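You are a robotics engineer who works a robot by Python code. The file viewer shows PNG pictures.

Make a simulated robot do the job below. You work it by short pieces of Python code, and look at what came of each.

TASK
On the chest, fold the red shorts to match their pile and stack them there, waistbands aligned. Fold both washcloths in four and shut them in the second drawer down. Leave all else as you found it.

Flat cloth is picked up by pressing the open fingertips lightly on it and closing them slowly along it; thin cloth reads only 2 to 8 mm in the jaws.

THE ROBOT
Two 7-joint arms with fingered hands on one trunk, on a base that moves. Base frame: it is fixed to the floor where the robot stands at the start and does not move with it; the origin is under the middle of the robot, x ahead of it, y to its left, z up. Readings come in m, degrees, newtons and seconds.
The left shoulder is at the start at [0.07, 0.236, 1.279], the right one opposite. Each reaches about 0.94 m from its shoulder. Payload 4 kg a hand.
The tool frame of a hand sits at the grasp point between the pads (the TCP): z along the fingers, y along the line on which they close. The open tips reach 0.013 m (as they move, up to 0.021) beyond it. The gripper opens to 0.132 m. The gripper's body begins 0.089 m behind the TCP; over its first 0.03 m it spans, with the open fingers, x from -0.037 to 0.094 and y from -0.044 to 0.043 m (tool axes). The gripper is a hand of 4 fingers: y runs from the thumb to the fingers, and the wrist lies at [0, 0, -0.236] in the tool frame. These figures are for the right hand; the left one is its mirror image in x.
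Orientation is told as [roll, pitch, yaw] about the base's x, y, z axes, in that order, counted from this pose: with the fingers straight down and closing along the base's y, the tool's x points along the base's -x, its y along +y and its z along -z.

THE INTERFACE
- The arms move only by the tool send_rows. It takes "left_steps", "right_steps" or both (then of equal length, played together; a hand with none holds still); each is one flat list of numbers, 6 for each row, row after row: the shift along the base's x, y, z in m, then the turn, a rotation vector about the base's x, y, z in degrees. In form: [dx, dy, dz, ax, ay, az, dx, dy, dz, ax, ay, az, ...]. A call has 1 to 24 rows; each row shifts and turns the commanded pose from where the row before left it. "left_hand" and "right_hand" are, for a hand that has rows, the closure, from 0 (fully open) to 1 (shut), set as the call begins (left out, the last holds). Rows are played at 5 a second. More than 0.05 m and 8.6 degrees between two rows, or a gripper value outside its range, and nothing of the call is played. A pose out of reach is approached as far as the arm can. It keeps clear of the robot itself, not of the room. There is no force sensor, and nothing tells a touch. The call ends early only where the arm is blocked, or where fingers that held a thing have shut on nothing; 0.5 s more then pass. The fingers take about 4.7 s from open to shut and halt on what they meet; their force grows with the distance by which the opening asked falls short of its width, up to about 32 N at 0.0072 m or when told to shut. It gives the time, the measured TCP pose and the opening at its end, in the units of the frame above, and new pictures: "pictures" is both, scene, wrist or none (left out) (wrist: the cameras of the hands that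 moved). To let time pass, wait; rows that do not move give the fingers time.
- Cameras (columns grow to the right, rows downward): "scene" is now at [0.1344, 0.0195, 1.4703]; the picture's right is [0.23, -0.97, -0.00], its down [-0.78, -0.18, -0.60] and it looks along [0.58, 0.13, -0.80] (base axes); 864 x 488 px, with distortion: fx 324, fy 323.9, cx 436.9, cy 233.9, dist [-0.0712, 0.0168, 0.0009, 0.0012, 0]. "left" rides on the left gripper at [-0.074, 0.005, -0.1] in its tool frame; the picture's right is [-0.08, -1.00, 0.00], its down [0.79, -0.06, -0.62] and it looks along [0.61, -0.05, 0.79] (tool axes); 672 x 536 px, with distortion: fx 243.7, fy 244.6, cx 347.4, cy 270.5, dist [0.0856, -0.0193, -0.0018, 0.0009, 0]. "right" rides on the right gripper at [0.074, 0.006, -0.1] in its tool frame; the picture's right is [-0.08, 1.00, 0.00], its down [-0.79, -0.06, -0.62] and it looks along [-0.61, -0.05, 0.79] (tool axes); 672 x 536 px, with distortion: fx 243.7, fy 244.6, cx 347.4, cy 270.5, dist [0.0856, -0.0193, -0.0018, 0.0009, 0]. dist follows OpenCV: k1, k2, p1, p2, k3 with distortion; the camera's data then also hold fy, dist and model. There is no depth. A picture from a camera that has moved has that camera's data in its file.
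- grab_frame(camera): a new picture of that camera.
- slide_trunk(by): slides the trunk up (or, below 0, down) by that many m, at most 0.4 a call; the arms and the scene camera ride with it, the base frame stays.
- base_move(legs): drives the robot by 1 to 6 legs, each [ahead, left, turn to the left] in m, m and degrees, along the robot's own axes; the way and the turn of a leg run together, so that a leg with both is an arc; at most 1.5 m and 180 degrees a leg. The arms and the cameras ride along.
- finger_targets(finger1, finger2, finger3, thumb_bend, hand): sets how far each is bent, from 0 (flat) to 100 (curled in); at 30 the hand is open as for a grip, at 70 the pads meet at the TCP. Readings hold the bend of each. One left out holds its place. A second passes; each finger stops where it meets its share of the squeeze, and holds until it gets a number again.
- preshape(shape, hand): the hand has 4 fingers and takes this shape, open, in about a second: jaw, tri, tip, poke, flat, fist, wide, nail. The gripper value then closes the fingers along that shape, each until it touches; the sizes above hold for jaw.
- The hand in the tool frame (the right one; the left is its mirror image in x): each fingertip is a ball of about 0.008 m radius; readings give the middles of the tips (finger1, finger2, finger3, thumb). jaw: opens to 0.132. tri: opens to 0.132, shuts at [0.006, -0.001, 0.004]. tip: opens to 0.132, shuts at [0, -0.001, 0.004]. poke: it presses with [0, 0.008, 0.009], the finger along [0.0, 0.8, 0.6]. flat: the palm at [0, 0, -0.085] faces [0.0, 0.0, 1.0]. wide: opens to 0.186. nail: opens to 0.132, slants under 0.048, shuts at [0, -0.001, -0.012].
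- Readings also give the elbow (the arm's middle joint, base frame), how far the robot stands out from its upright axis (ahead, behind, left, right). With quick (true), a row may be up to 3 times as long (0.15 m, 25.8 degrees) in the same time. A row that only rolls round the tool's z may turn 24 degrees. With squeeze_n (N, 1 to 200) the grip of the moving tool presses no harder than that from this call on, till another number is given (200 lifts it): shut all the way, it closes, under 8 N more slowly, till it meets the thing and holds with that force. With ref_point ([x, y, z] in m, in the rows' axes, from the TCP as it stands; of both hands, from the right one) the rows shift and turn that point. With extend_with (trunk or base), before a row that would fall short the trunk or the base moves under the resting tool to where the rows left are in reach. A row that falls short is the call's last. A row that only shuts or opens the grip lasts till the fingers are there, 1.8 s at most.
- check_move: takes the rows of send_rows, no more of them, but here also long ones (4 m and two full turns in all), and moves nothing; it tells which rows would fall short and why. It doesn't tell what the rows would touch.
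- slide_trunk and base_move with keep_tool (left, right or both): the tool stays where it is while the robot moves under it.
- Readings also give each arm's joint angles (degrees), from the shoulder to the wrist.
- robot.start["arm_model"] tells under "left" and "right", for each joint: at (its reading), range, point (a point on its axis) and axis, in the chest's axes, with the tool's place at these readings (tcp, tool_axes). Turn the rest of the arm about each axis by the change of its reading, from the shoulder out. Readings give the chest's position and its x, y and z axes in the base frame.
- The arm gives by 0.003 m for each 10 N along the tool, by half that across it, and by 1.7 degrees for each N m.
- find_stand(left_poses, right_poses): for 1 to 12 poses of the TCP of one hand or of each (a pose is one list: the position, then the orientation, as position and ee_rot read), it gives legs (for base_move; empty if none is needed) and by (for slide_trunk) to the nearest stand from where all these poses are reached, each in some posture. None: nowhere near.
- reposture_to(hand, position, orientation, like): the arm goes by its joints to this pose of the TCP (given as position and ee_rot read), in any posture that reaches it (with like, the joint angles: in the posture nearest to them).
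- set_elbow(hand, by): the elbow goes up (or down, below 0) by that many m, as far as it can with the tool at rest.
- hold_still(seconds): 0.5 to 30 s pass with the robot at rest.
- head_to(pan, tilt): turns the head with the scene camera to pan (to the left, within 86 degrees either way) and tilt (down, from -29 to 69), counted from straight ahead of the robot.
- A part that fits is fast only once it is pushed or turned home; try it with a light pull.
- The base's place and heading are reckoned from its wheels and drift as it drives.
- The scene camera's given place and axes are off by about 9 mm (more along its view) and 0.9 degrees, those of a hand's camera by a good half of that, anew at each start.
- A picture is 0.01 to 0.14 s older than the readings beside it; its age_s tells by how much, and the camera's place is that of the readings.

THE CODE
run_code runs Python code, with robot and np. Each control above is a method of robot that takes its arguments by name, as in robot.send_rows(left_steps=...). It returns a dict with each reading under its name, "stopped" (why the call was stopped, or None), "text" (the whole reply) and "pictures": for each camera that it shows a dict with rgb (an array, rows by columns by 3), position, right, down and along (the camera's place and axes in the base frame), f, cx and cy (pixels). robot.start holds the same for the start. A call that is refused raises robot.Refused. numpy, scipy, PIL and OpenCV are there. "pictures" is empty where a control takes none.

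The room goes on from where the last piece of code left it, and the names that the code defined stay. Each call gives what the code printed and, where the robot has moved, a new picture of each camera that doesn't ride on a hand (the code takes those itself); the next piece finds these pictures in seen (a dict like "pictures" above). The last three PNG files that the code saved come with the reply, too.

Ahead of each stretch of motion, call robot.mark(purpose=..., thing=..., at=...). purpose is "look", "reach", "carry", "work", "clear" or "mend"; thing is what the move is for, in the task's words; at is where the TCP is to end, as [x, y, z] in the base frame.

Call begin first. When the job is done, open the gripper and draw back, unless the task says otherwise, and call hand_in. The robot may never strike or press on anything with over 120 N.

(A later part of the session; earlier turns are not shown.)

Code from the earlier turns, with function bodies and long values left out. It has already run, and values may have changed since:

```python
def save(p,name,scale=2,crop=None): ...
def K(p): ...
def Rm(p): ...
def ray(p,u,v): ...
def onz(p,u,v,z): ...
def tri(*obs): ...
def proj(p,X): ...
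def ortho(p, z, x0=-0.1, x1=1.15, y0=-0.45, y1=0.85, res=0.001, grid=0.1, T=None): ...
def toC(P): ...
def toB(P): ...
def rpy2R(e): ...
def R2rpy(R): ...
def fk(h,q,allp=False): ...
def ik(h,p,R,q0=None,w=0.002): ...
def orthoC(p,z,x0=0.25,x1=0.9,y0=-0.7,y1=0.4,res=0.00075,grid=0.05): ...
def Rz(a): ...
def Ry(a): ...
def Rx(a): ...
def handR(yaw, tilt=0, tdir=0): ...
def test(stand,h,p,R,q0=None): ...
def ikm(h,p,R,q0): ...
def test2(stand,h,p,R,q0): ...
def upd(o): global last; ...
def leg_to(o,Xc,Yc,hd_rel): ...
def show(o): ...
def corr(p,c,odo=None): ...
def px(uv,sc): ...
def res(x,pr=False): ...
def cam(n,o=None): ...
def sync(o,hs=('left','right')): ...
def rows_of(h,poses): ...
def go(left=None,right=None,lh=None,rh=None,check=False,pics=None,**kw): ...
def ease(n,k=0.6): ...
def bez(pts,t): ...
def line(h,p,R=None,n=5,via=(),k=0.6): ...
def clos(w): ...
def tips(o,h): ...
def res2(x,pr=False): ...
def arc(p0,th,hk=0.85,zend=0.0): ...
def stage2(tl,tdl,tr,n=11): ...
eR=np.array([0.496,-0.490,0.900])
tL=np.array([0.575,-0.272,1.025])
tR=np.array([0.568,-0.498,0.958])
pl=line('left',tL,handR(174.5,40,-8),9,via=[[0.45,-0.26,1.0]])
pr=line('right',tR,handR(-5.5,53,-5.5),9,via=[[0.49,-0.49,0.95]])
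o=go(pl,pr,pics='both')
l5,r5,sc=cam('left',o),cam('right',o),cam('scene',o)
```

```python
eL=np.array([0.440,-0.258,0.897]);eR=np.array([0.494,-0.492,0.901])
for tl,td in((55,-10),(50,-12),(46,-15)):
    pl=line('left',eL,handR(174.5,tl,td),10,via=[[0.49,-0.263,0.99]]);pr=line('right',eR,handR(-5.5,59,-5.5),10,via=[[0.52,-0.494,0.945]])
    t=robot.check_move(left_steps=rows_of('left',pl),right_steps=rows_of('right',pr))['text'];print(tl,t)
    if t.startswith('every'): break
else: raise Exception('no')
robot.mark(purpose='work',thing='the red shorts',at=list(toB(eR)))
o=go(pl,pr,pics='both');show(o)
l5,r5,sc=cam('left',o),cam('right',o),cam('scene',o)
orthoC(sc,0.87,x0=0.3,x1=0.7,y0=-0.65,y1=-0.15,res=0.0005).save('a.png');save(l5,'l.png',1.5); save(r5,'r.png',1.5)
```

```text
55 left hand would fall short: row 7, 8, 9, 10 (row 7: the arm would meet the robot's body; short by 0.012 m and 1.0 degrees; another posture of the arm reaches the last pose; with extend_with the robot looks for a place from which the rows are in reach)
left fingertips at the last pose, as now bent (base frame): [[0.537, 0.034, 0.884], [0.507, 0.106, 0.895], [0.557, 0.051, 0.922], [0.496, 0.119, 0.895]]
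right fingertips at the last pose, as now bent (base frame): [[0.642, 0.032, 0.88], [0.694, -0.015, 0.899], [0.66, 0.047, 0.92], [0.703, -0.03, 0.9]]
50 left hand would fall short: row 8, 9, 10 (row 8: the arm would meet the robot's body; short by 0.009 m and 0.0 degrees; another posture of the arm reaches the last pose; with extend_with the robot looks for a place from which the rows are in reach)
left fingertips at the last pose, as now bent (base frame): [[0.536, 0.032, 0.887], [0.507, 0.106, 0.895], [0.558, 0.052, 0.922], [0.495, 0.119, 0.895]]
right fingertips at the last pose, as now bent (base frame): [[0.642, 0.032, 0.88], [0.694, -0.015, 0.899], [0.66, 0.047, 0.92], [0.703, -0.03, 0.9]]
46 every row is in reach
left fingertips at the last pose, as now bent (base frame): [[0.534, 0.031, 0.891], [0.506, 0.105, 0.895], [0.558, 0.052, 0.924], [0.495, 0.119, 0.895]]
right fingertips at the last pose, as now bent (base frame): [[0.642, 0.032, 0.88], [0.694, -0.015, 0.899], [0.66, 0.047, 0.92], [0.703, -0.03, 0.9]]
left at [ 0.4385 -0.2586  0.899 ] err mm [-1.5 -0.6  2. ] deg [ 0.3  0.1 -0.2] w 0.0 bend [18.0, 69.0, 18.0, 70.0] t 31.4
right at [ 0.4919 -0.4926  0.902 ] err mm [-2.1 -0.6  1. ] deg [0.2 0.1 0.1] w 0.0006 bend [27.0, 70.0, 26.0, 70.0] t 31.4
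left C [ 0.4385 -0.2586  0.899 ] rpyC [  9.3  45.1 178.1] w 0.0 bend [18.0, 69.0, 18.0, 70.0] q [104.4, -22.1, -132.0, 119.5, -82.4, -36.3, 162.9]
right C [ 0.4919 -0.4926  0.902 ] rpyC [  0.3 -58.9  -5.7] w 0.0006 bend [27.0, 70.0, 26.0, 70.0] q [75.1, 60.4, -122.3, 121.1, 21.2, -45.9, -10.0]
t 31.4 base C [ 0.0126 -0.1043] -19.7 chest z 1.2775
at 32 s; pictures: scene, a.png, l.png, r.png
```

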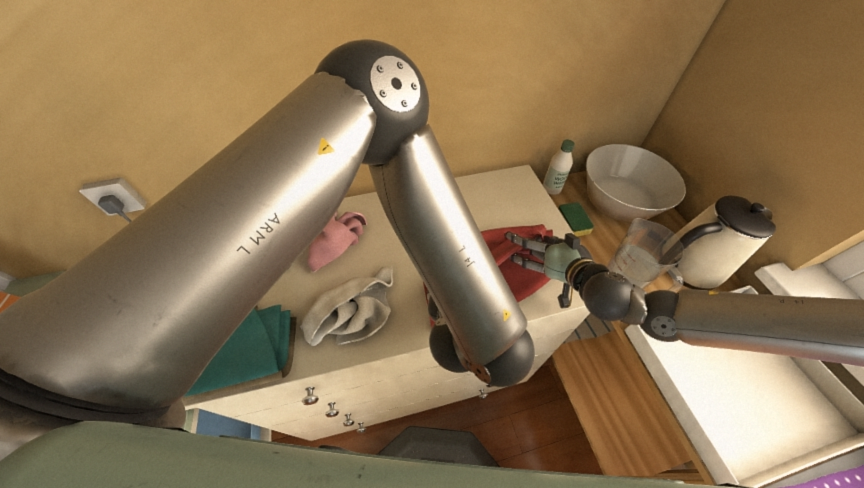

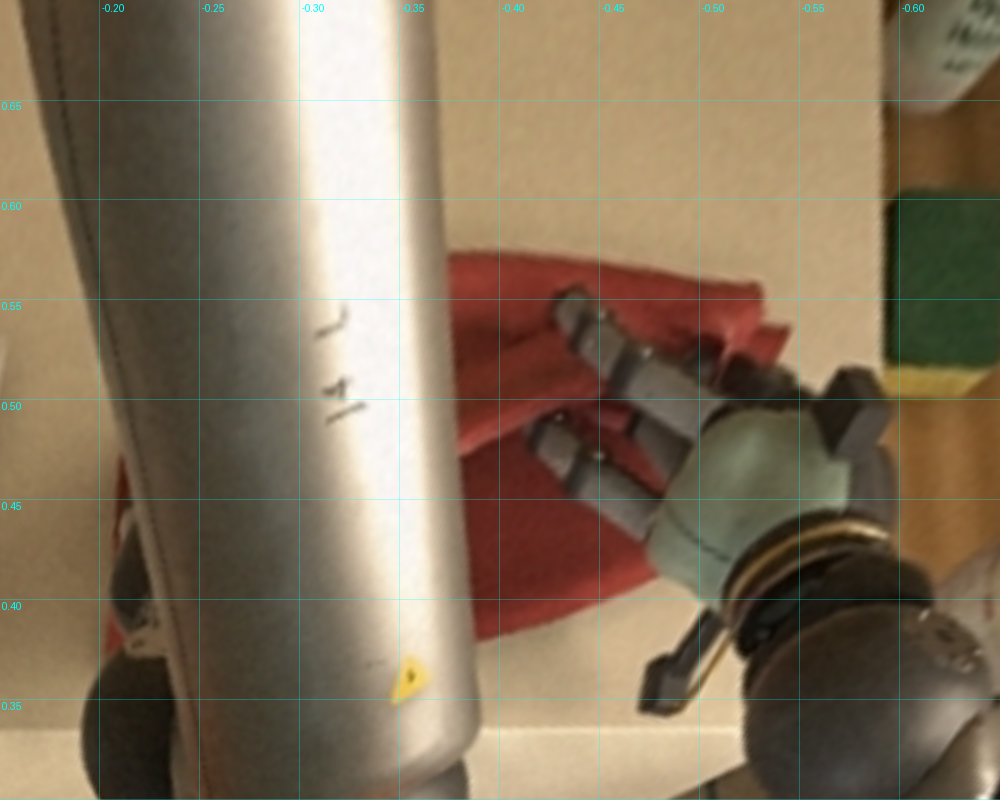

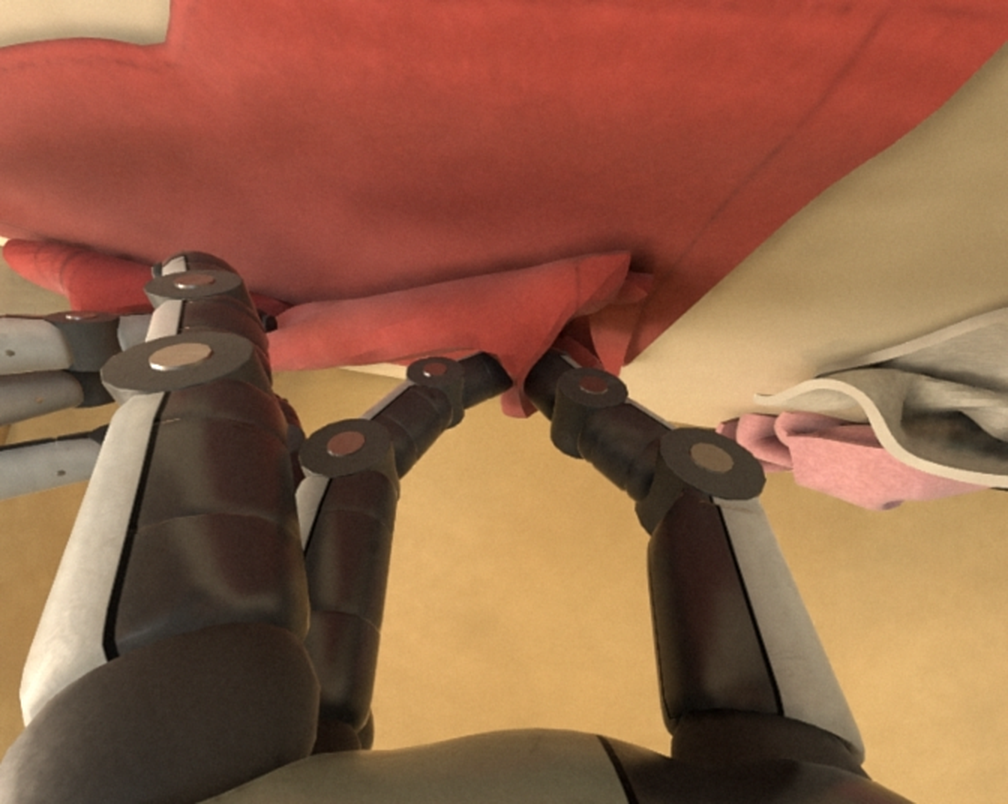

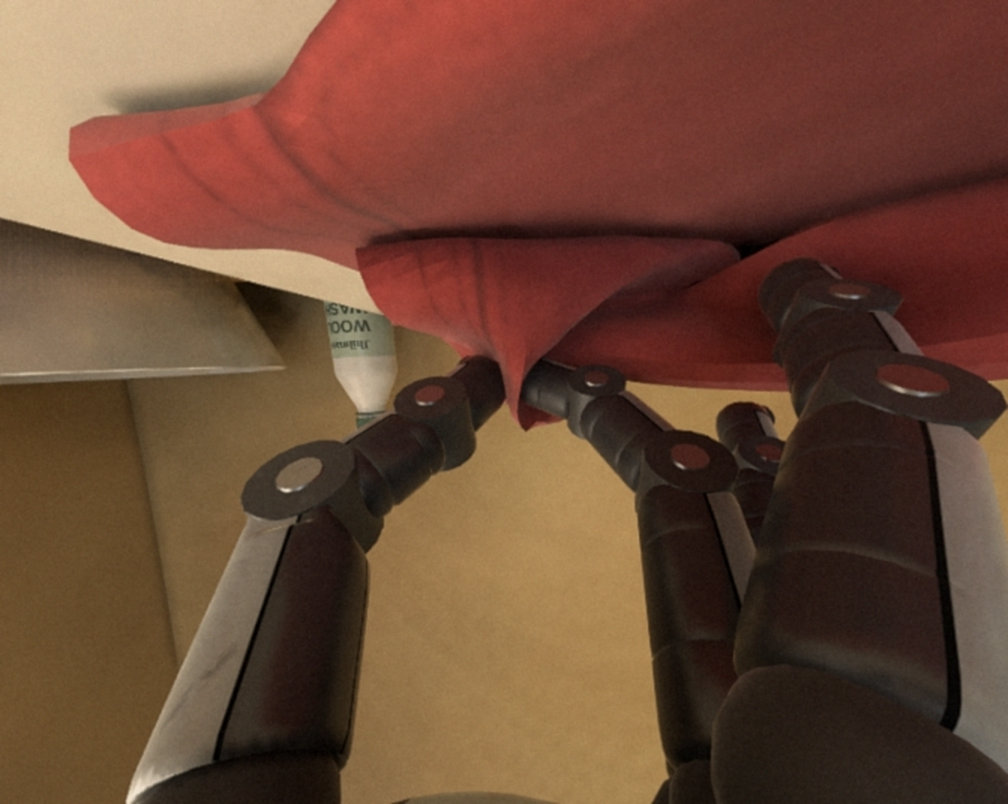

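```python
fL=np.array([0.365,-0.25,0.905]);fR=np.array([0.415,-0.494,0.908])
pl=line('left',fL,handR(174.5,36,-22),8,k=1);pr=line('right',fR,handR(-5.5,52,-5.5),8,k=1)
go(pl,pr,check=True)
robot.mark(purpose='clear',thing='the red shorts',at=list(toB(fR)))
o=go(pl,pr,lh=clos(0.045),rh=clos(0.045),pics='both');show(o)
l5,r5,sc=cam('left',o),cam('right',o),cam('scene',o)
orthoC(sc,0.87,x0=0.3,x1=0.7,y0=-0.65,y1=-0.15,res=0.0005).save('a.png');save(l5,'l.png',1.5); save(r5,'r.png',1.5)
```

```text
left_steps 8 rows, max step [0.015 2.128]
right_steps 8 rows, max step [0.015 1.339]
every row is in reach
left fingertips at the last pose, as now bent (base frame): [[0.471, -0.016, 0.907], [0.446, 0.06, 0.903], [0.5, 0.009, 0.933], [0.435, 0.073, 0.902]]
right fingertips at the last pose, as now bent (base frame): [[0.584, -0.025, 0.888], [0.638, -0.071, 0.906], [0.606, -0.007, 0.925], [0.647, -0.085, 0.907]]
left at [ 0.3642 -0.2507  0.9064] err mm [-0.8 -0.7  1.4] deg [ 0.  -0.2  0. ] w 0.0466 bend [1.0, 56.0, 1.0, 56.0] t 33.6
right at [ 0.413  -0.4947  0.9091] err mm [-2.  -0.7  1.1] deg [-0.  -0.1  0.1] w 0.0433 bend [1.0, 57.0, 2.0, 57.0] t 33.6
left C [ 0.3642 -0.2507  0.9064] rpyC [ 11.6  34.5 178.1] w 0.0466 bend [1.0, 56.0, 1.0, 56.0] q [108.3, -22.0, -124.9, 128.8, -77.9, -31.6, 167.0]
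right C [ 0.413  -0.4947  0.9091] rpyC [  0.  -52.1  -5.4] w 0.0433 bend [1.0, 57.0, 2.0, 57.0] q [74.0, 72.4, -120.2, 132.8, 11.7, -47.6, -10.1]
t 33.6 base C [ 0.0126 -0.1043] -19.7 chest z 1.2789
at 34 s; pictures: scene, a.png, l.png, r.png
```

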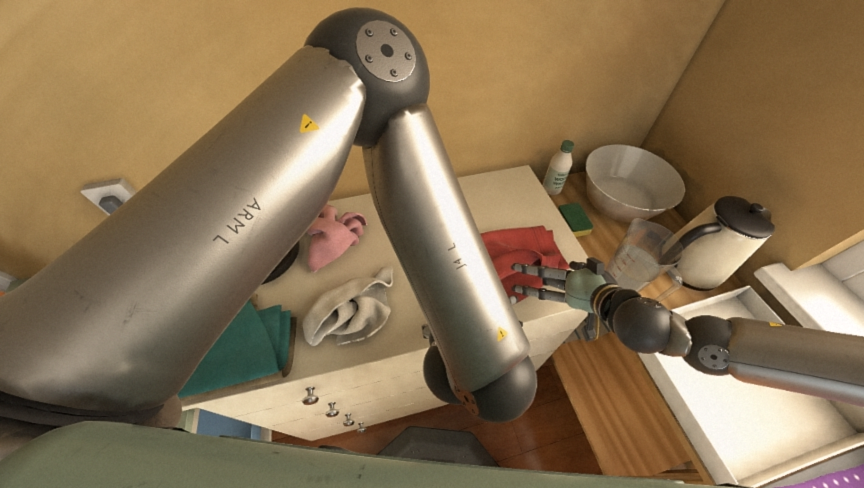

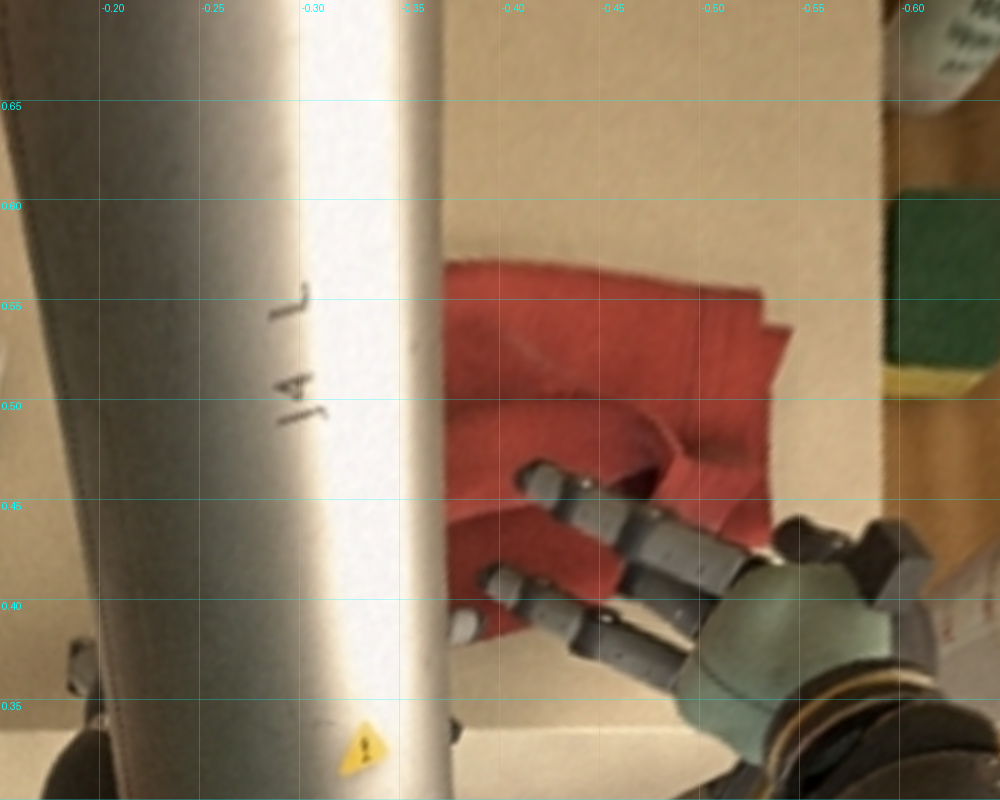

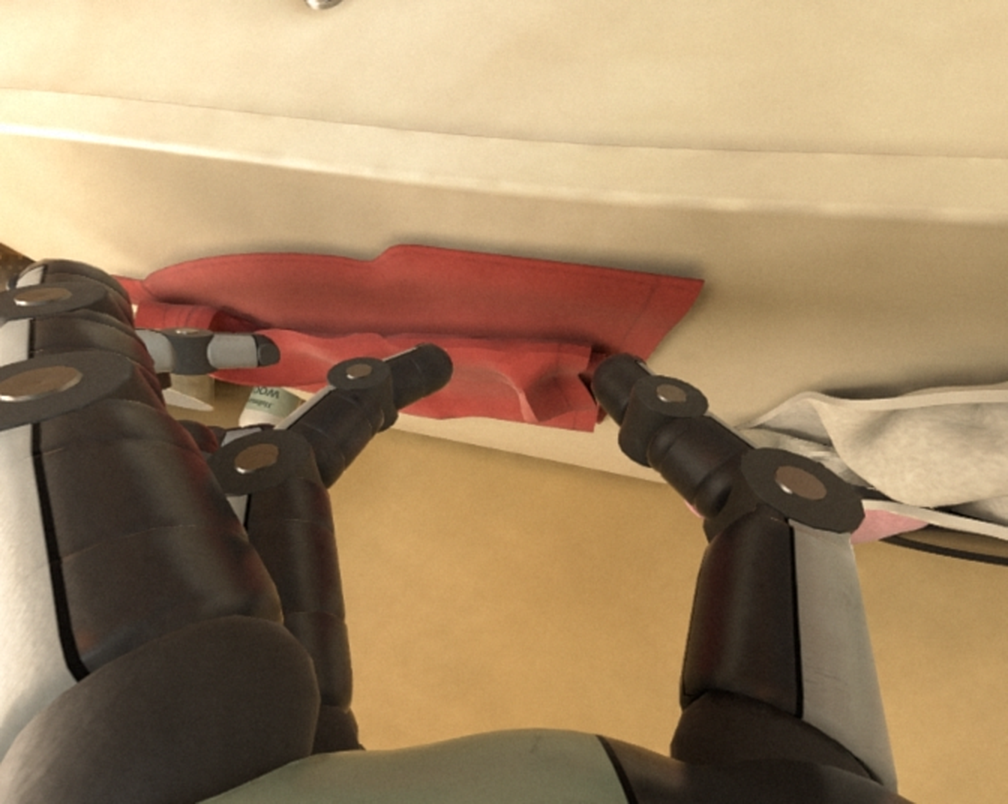

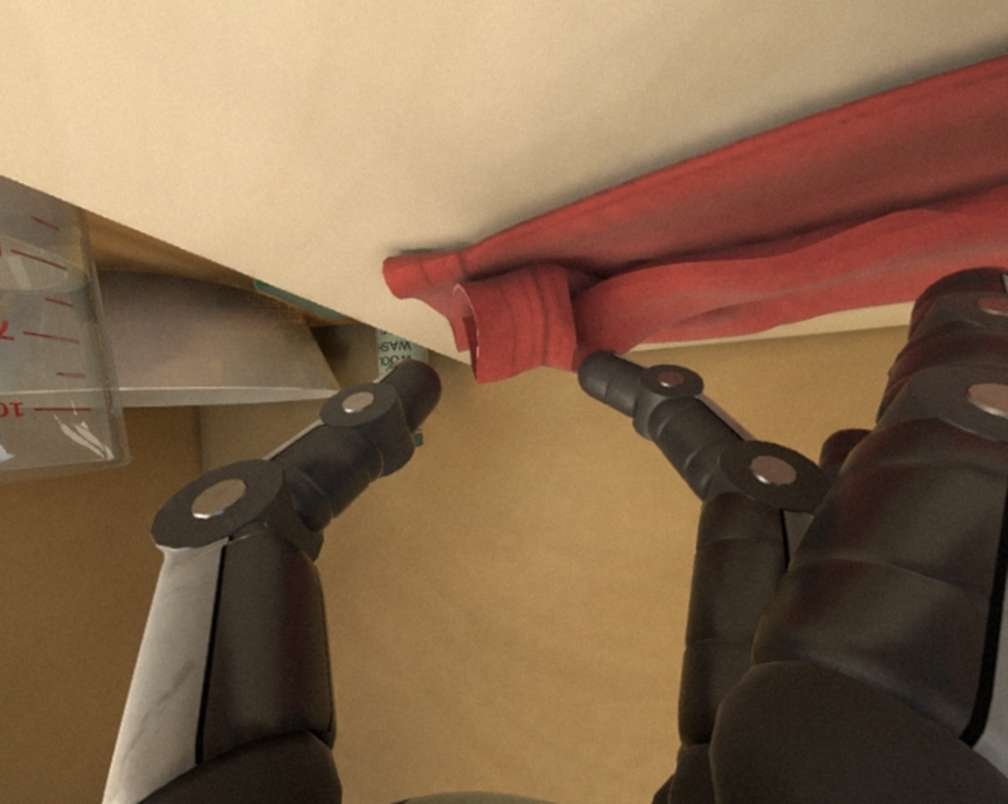

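```python
fL=np.array([0.54,-0.24,0.99]);fR=np.array([0.55,-0.50,0.99])
pl=line('left',fL,handR(174.5,5,-5.5),10,via=[[0.39,-0.24,0.99]]);pr=line('right',fR,handR(-5.5,5,-5.5),10,via=[[0.42,-0.5,0.99]])
go(pl,pr,check=True)
robot.mark(purpose='mend',thing='the red shorts',at=list(toB(fR)))
o=go(pl,pr,pics='both');show(o)
l5,r5,sc=cam('left',o),cam('right',o),cam('scene',o)
orthoC(sc,0.87,x0=0.3,x1=0.7,y0=-0.65,y1=-0.15,res=0.0005).save('a.png');save(l5,'l.png',1.5); save(r5,'r.png',1.5)
```

```text
left_steps 10 rows, max step [0.028 4.145]
right_steps 10 rows, max step [0.024 6.237]
every row is in reach
left fingertips at the last pose, as now bent (base frame): [[0.601, 0.097, 1.001], [0.578, 0.168, 0.986], [0.638, 0.125, 1.005], [0.539, 0.218, 0.988]]
right fingertips at the last pose, as now bent (base frame): [[0.66, 0.075, 1.002], [0.724, 0.032, 0.986], [0.698, 0.102, 1.005], [0.761, -0.016, 0.987]]
left at [ 0.5402 -0.24    0.9903] err mm [0.2 0.  0.3] deg [0. 0. 0.] w 0.0464 bend [1.0, 56.0, 1.0, 56.0] t 36.6
right at [ 0.5485 -0.5003  0.9911] err mm [-1.5 -0.3  1.1] deg [ 0.2 -0.2  0. ] w 0.0435 bend [1.0, 57.0, 2.0, 57.0] t 36.6
left C [ 0.5402 -0.24    0.9903] rpyC [ -0.    5.  174.5] w 0.0464 bend [1.0, 56.0, 1.0, 56.0] q [115.2, 12.6, -120.2, 98.4, -63.2, 15.7, 98.1]
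right C [ 0.5485 -0.5003  0.9911] rpyC [ 0.2 -5.2 -5.5] w 0.0435 bend [1.0, 57.0, 2.0, 57.0] q [107.2, 27.2, -115.2, 80.7, -71.0, 14.5, 39.7]
t 36.6 base C [ 0.0126 -0.1043] -19.7 chest z 1.2781
at 37 s; pictures: scene, a.png, l.png, r.png
```

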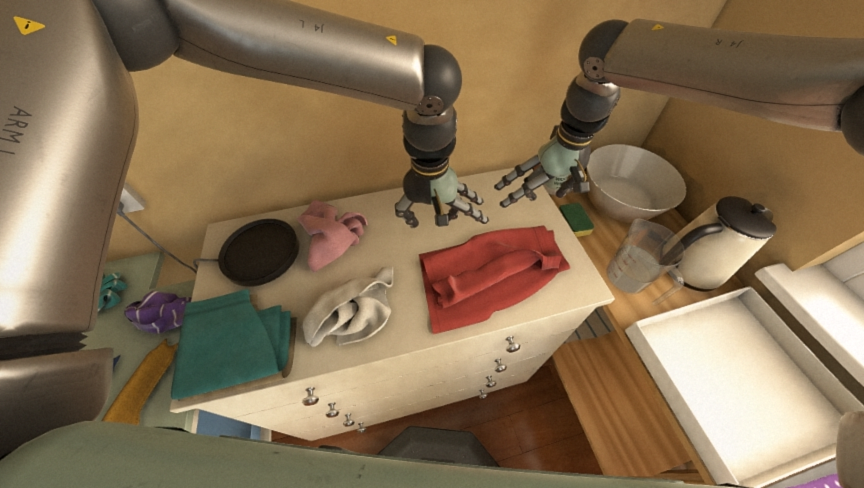

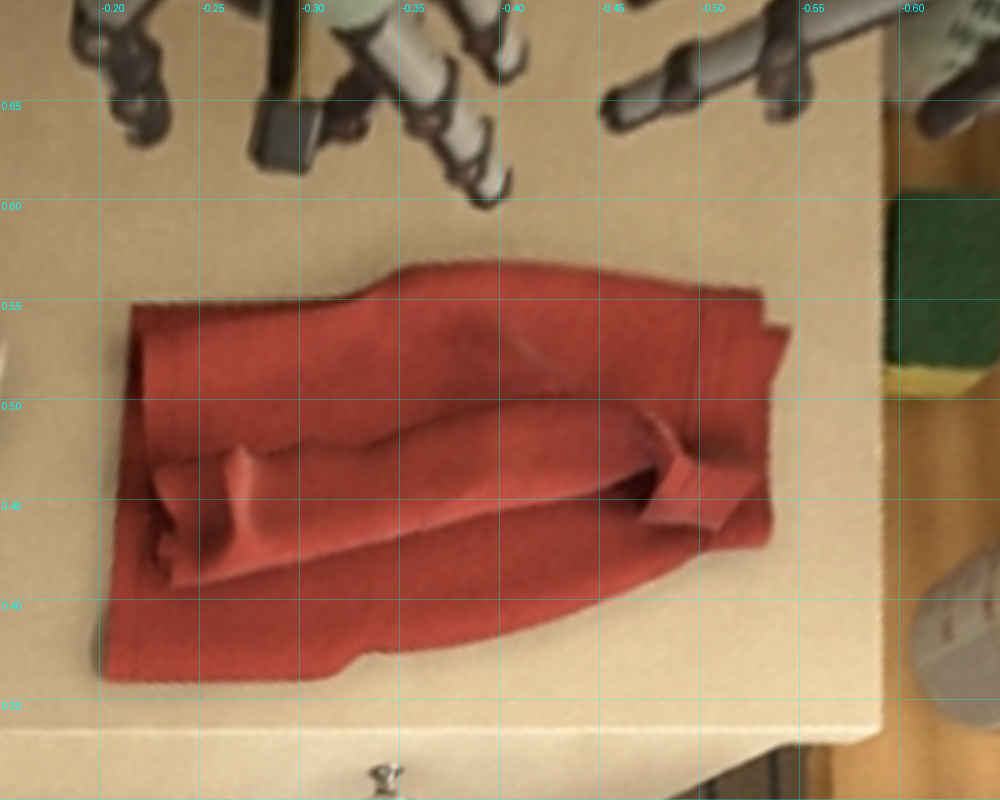

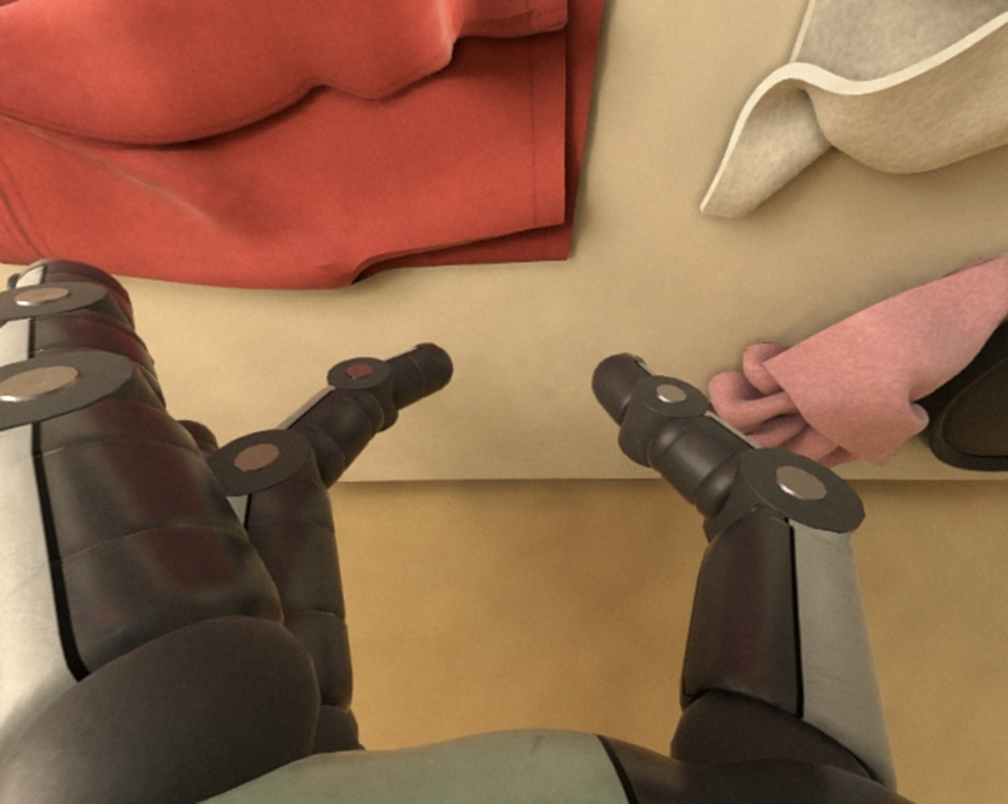

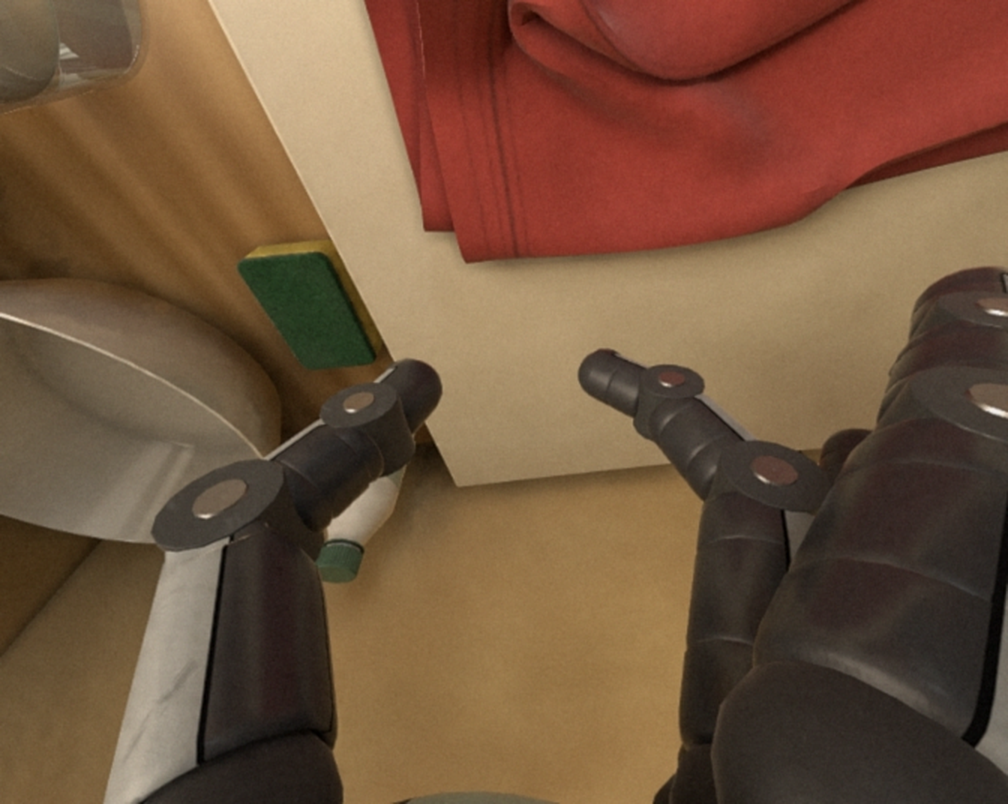

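```python
def fromo(p,X,Y,z): return proj(p,toB([X,Y,z]))[0]
def t2(XY,z,c,uv,scl=1.5,base=None):
    base=sc if base is None else base
    P,e=tri((base,*fromo(base,*XY,z)),(c,*px(uv,scl)));return toC(P).round(4),e
print('flap notch',t2((0.478,-0.30),0.87,l5,(322,88)))
print('flap hem corner',t2((0.4655,-0.2265),0.87,l5,(566,30)))
print('top inner corner',t2((0.5325,-0.222),0.87,l5,(563,222)))
print('bottom inner corner',t2((0.547,-0.2165),0.87,l5,(569,260)))
print('crotch',t2((0.565,-0.352),0.87,l5,(345,288)))
print('waist fold top',t2((0.554,-0.531),0.87,r5,(466,263)))
print('waist fold low',t2((0.535,-0.546),0.87,r5,(424,231)))
print('hip edge',t2((0.50,-0.44),0.87,r5,(690,80)), toC(tri((l5,*px((150,146),1.5)),(r5,*px((740,66),1.5)))[0]))
save(sc,'s.png',7,(405,215,585,345))
```

```text
flap notch (array([ 0.4716, -0.3057,  0.8919]), [0.0114, 0.0114])
flap hem corner (array([ 0.4602, -0.224 ,  0.8809]), [0.0013, 0.0013])
top inner corner (array([ 0.525 , -0.22  ,  0.8824]), [0.0007, 0.0007])
bottom inner corner (array([ 0.5471, -0.215 ,  0.872 ]), [0.0018, 0.0018])
crotch (array([ 0.5687, -0.3534,  0.8635]), [0.0008, 0.0008])
waist fold top (array([ 0.5514, -0.5276,  0.8749]), [0.0008, 0.0008])
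waist fold low (array([ 0.5337, -0.5447,  0.872 ]), [0.0, 0.0])
hip edge (array([ 0.4921, -0.4267,  0.8934]), [0.006, 0.006]) [ 0.4967 -0.4025  0.8842]
at 37 s; pictures: s.png
```

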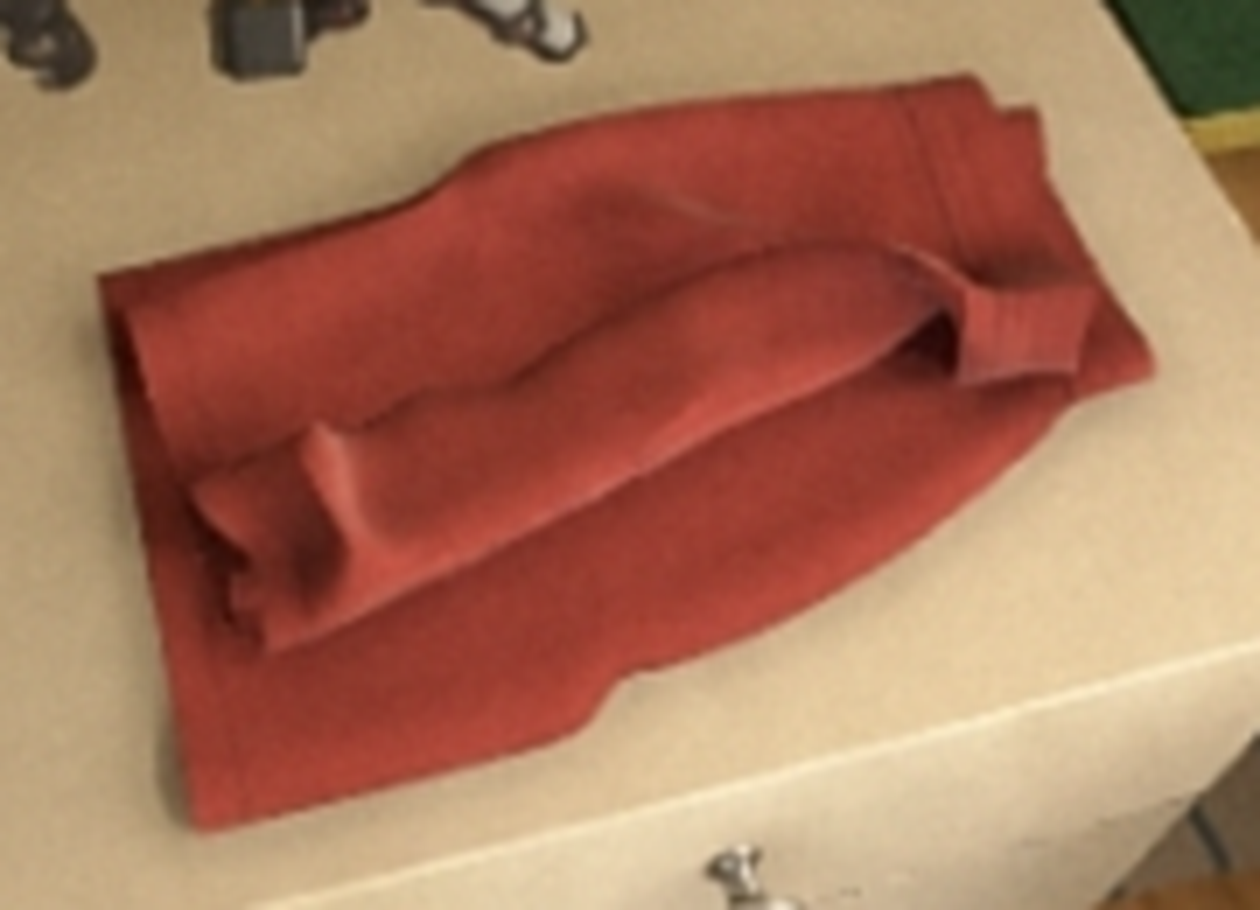

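```python
RLv=handR(172,0);RRv=handR(-8,0)
sL=np.array([0.515,-0.288,0.879]);sR=np.array([0.535,-0.472,0.878])
pl=line('left',sL,RLv,8,via=[[0.525,-0.285,0.95]],k=0.8);pr=line('right',sR,RRv,8,via=[[0.545,-0.475,0.95]],k=0.8)
robot.mark(purpose='mend',thing='the red shorts',at=list(toB(sR)))
o=upd(robot.preshape(shape='jaw',hand='left'));o=upd(robot.preshape(shape='jaw',hand='right'))
print(o['left_gripper_width'],o['right_gripper_width'])
go(pl,pr,check=True)
```

```text
0.1319 0.1315
left_steps 8 rows, max step [0.022 0.995]
right_steps 8 rows, max step [0.022 0.995]
every row is in reach
left fingertips at the last pose, as now bent (base frame): [[0.597, 0.066, 0.875], [0.615, 0.079, 0.875], [0.634, 0.093, 0.875], [0.529, 0.202, 0.876]]
right fingertips at the last pose, as now bent (base frame): [[0.65, 0.066, 0.874], [0.67, 0.078, 0.873], [0.69, 0.09, 0.871], [0.753, -0.041, 0.874]]
at 38 s; pictures: scene
```

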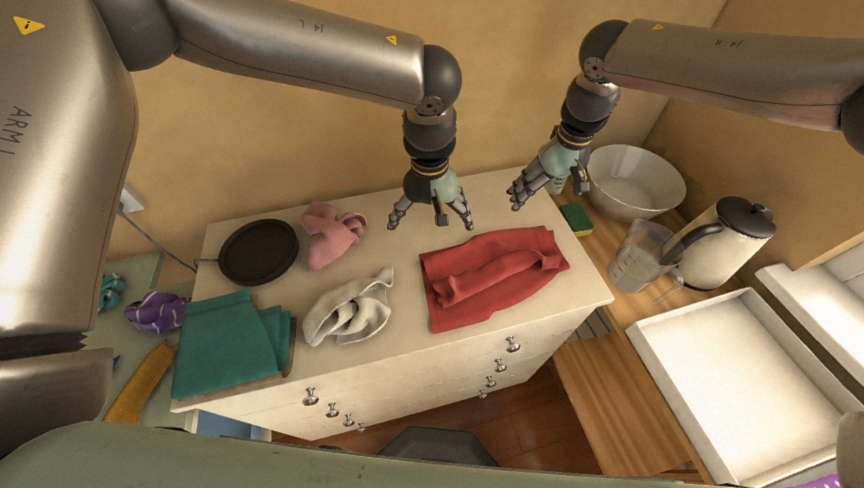

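```python
pl=line('left',sL,RLv,12,via=[[0.525,-0.28,0.96]],k=0.8);pr=line('right',sR,RRv,12,via=[[0.545,-0.48,0.96]],k=0.8)
o=go(pl,pr,lh=clos(0.08),rh=clos(0.065),pics='both');print(tips(o,'left'),tips(o,'right'))
l5,r5,sc=cam('left',o),cam('right',o),cam('scene',o)
save(sc,'s.png',6,(395,185,605,345));save(l5,'l.png',1.5); save(r5,'r.png',1.5)
```

```text
left at [ 0.5146 -0.2886  0.8799] err mm [-0.4 -0.6  0.9] deg [-0.  -0.1 -0.1] w 0.0775 bend [46.0, 46.0, 46.0, 46.0] t 41.3
right at [ 0.5337 -0.4725  0.8791] err mm [-1.3 -0.5  1.1] deg [ 0.  -0.4 -0.2] w 0.0649 bend [50.0, 51.0, 51.0, 50.0] t 41.3
[[ 0.4855 -0.3324  0.8744]
 [ 0.5085 -0.3349  0.8751]
 [ 0.5312 -0.338   0.8745]
 [ 0.521  -0.2393  0.8762]] [[ 0.5168 -0.4298  0.8739]
 [ 0.5395 -0.4328  0.874 ]
 [ 0.5613 -0.4364  0.8738]
 [ 0.5283 -0.5147  0.8751]]
at 41 s; pictures: scene, s.png, l.png, r.png
```

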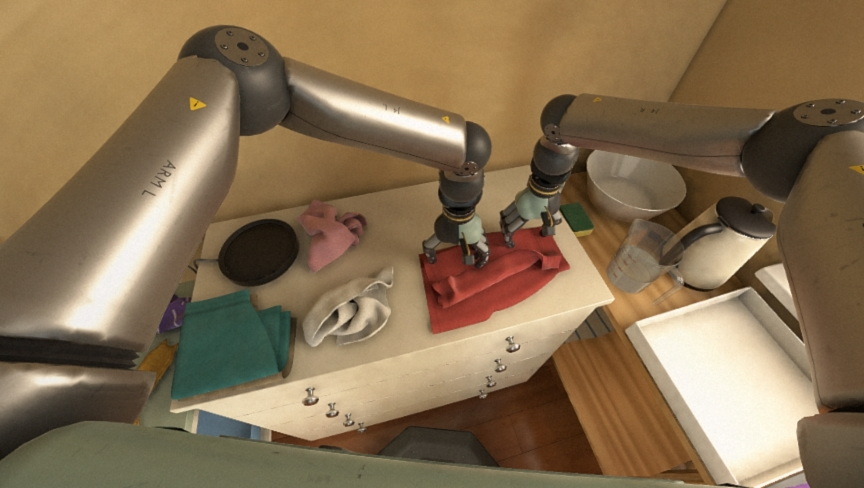

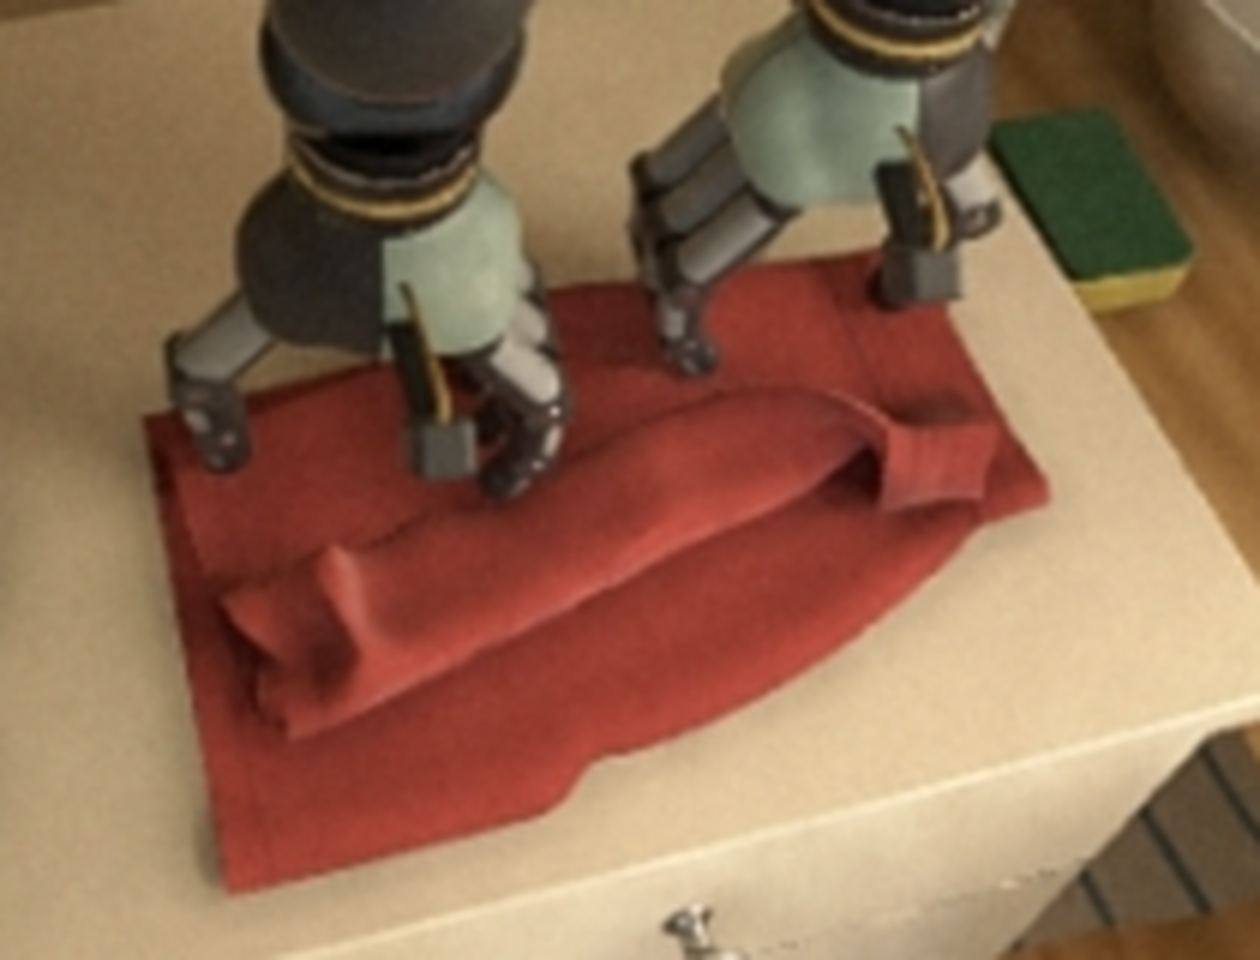

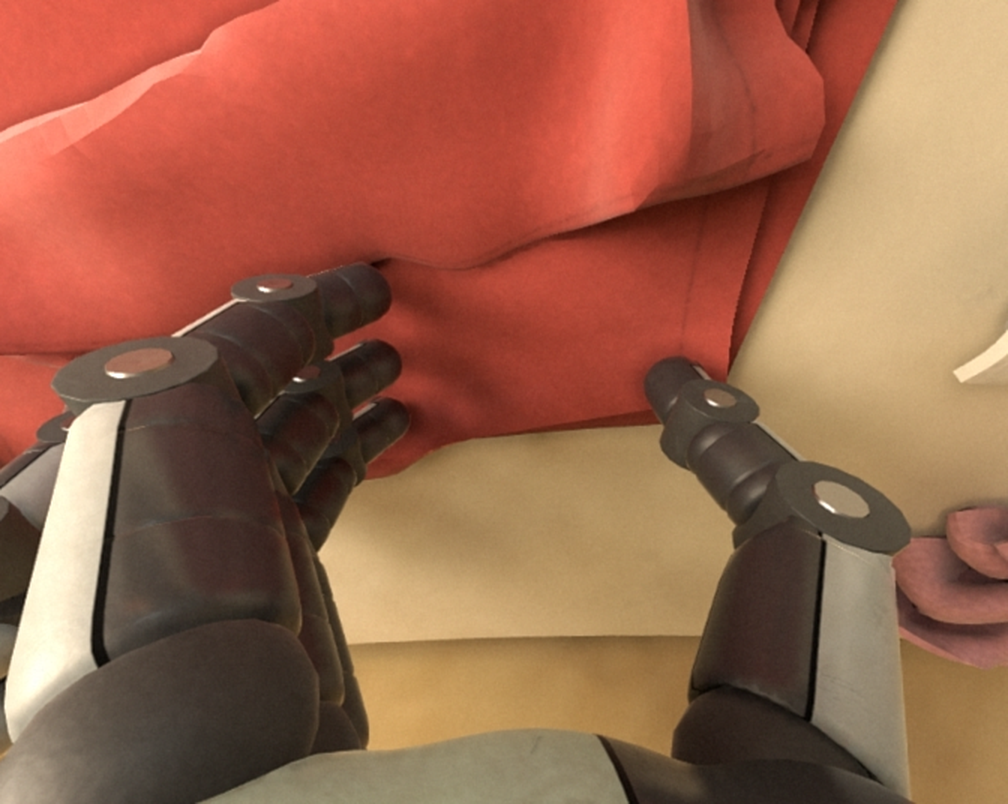

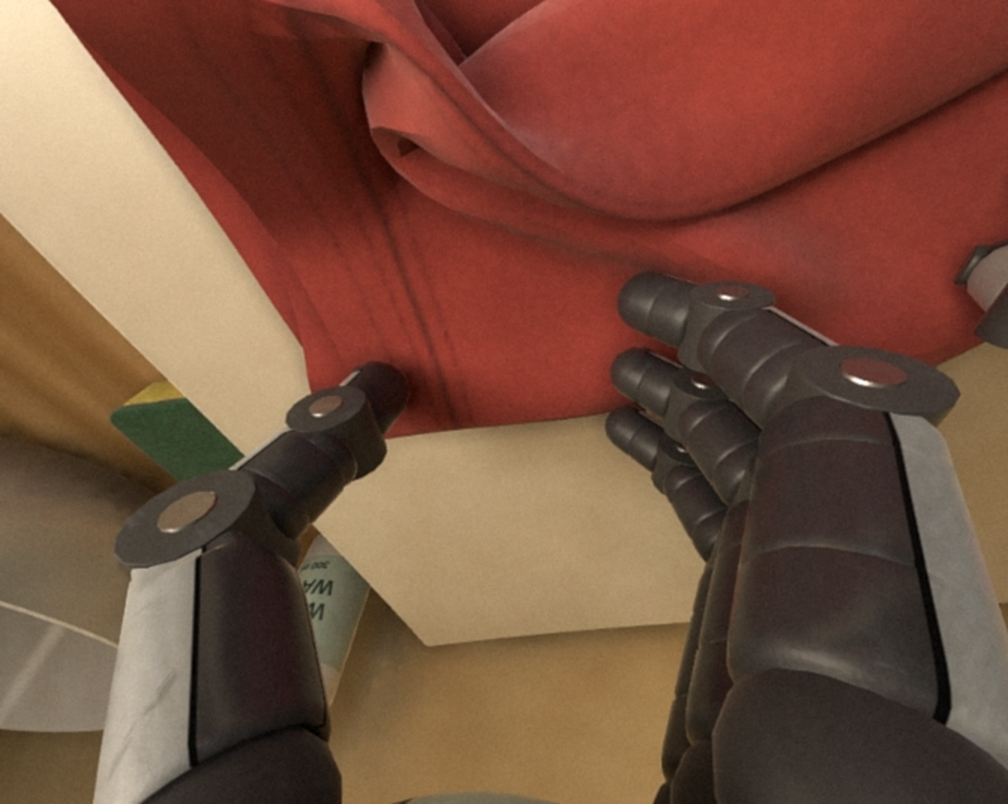

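```python
b8=Rz(-8)@[1,0,0]
robot.mark(purpose='mend',thing='the red shorts',at=list(toB(sR-0.14*b8)))
pl=line('left',sL-0.07*b8,None,8,k=0.4);pr=line('right',sR-0.07*b8+[0,0,0.001],None,8,k=0.4)
o=go(pl,pr,pics='both')
l5,r5,sc=cam('left',o),cam('right',o),cam('scene',o)
save(sc,'s.png',6,(395,205,605,365));save(l5,'l.png',1.5); save(r5,'r.png',1.5)
```

```text
left at [ 0.4454 -0.2791  0.88  ] err mm [-0.2 -0.8  1. ] deg [ 0.1 -0.2 -0.1] w 0.0775 bend [46.0, 46.0, 46.0, 46.0] t 43.4
right at [ 0.464  -0.4627  0.8802] err mm [-1.7 -0.4  1.2] deg [ 0.2 -0.  -0.2] w 0.0649 bend [50.0, 51.0, 51.0, 50.0] t 43.4
at 44 s; pictures: scene, s.png, l.png, r.png
```

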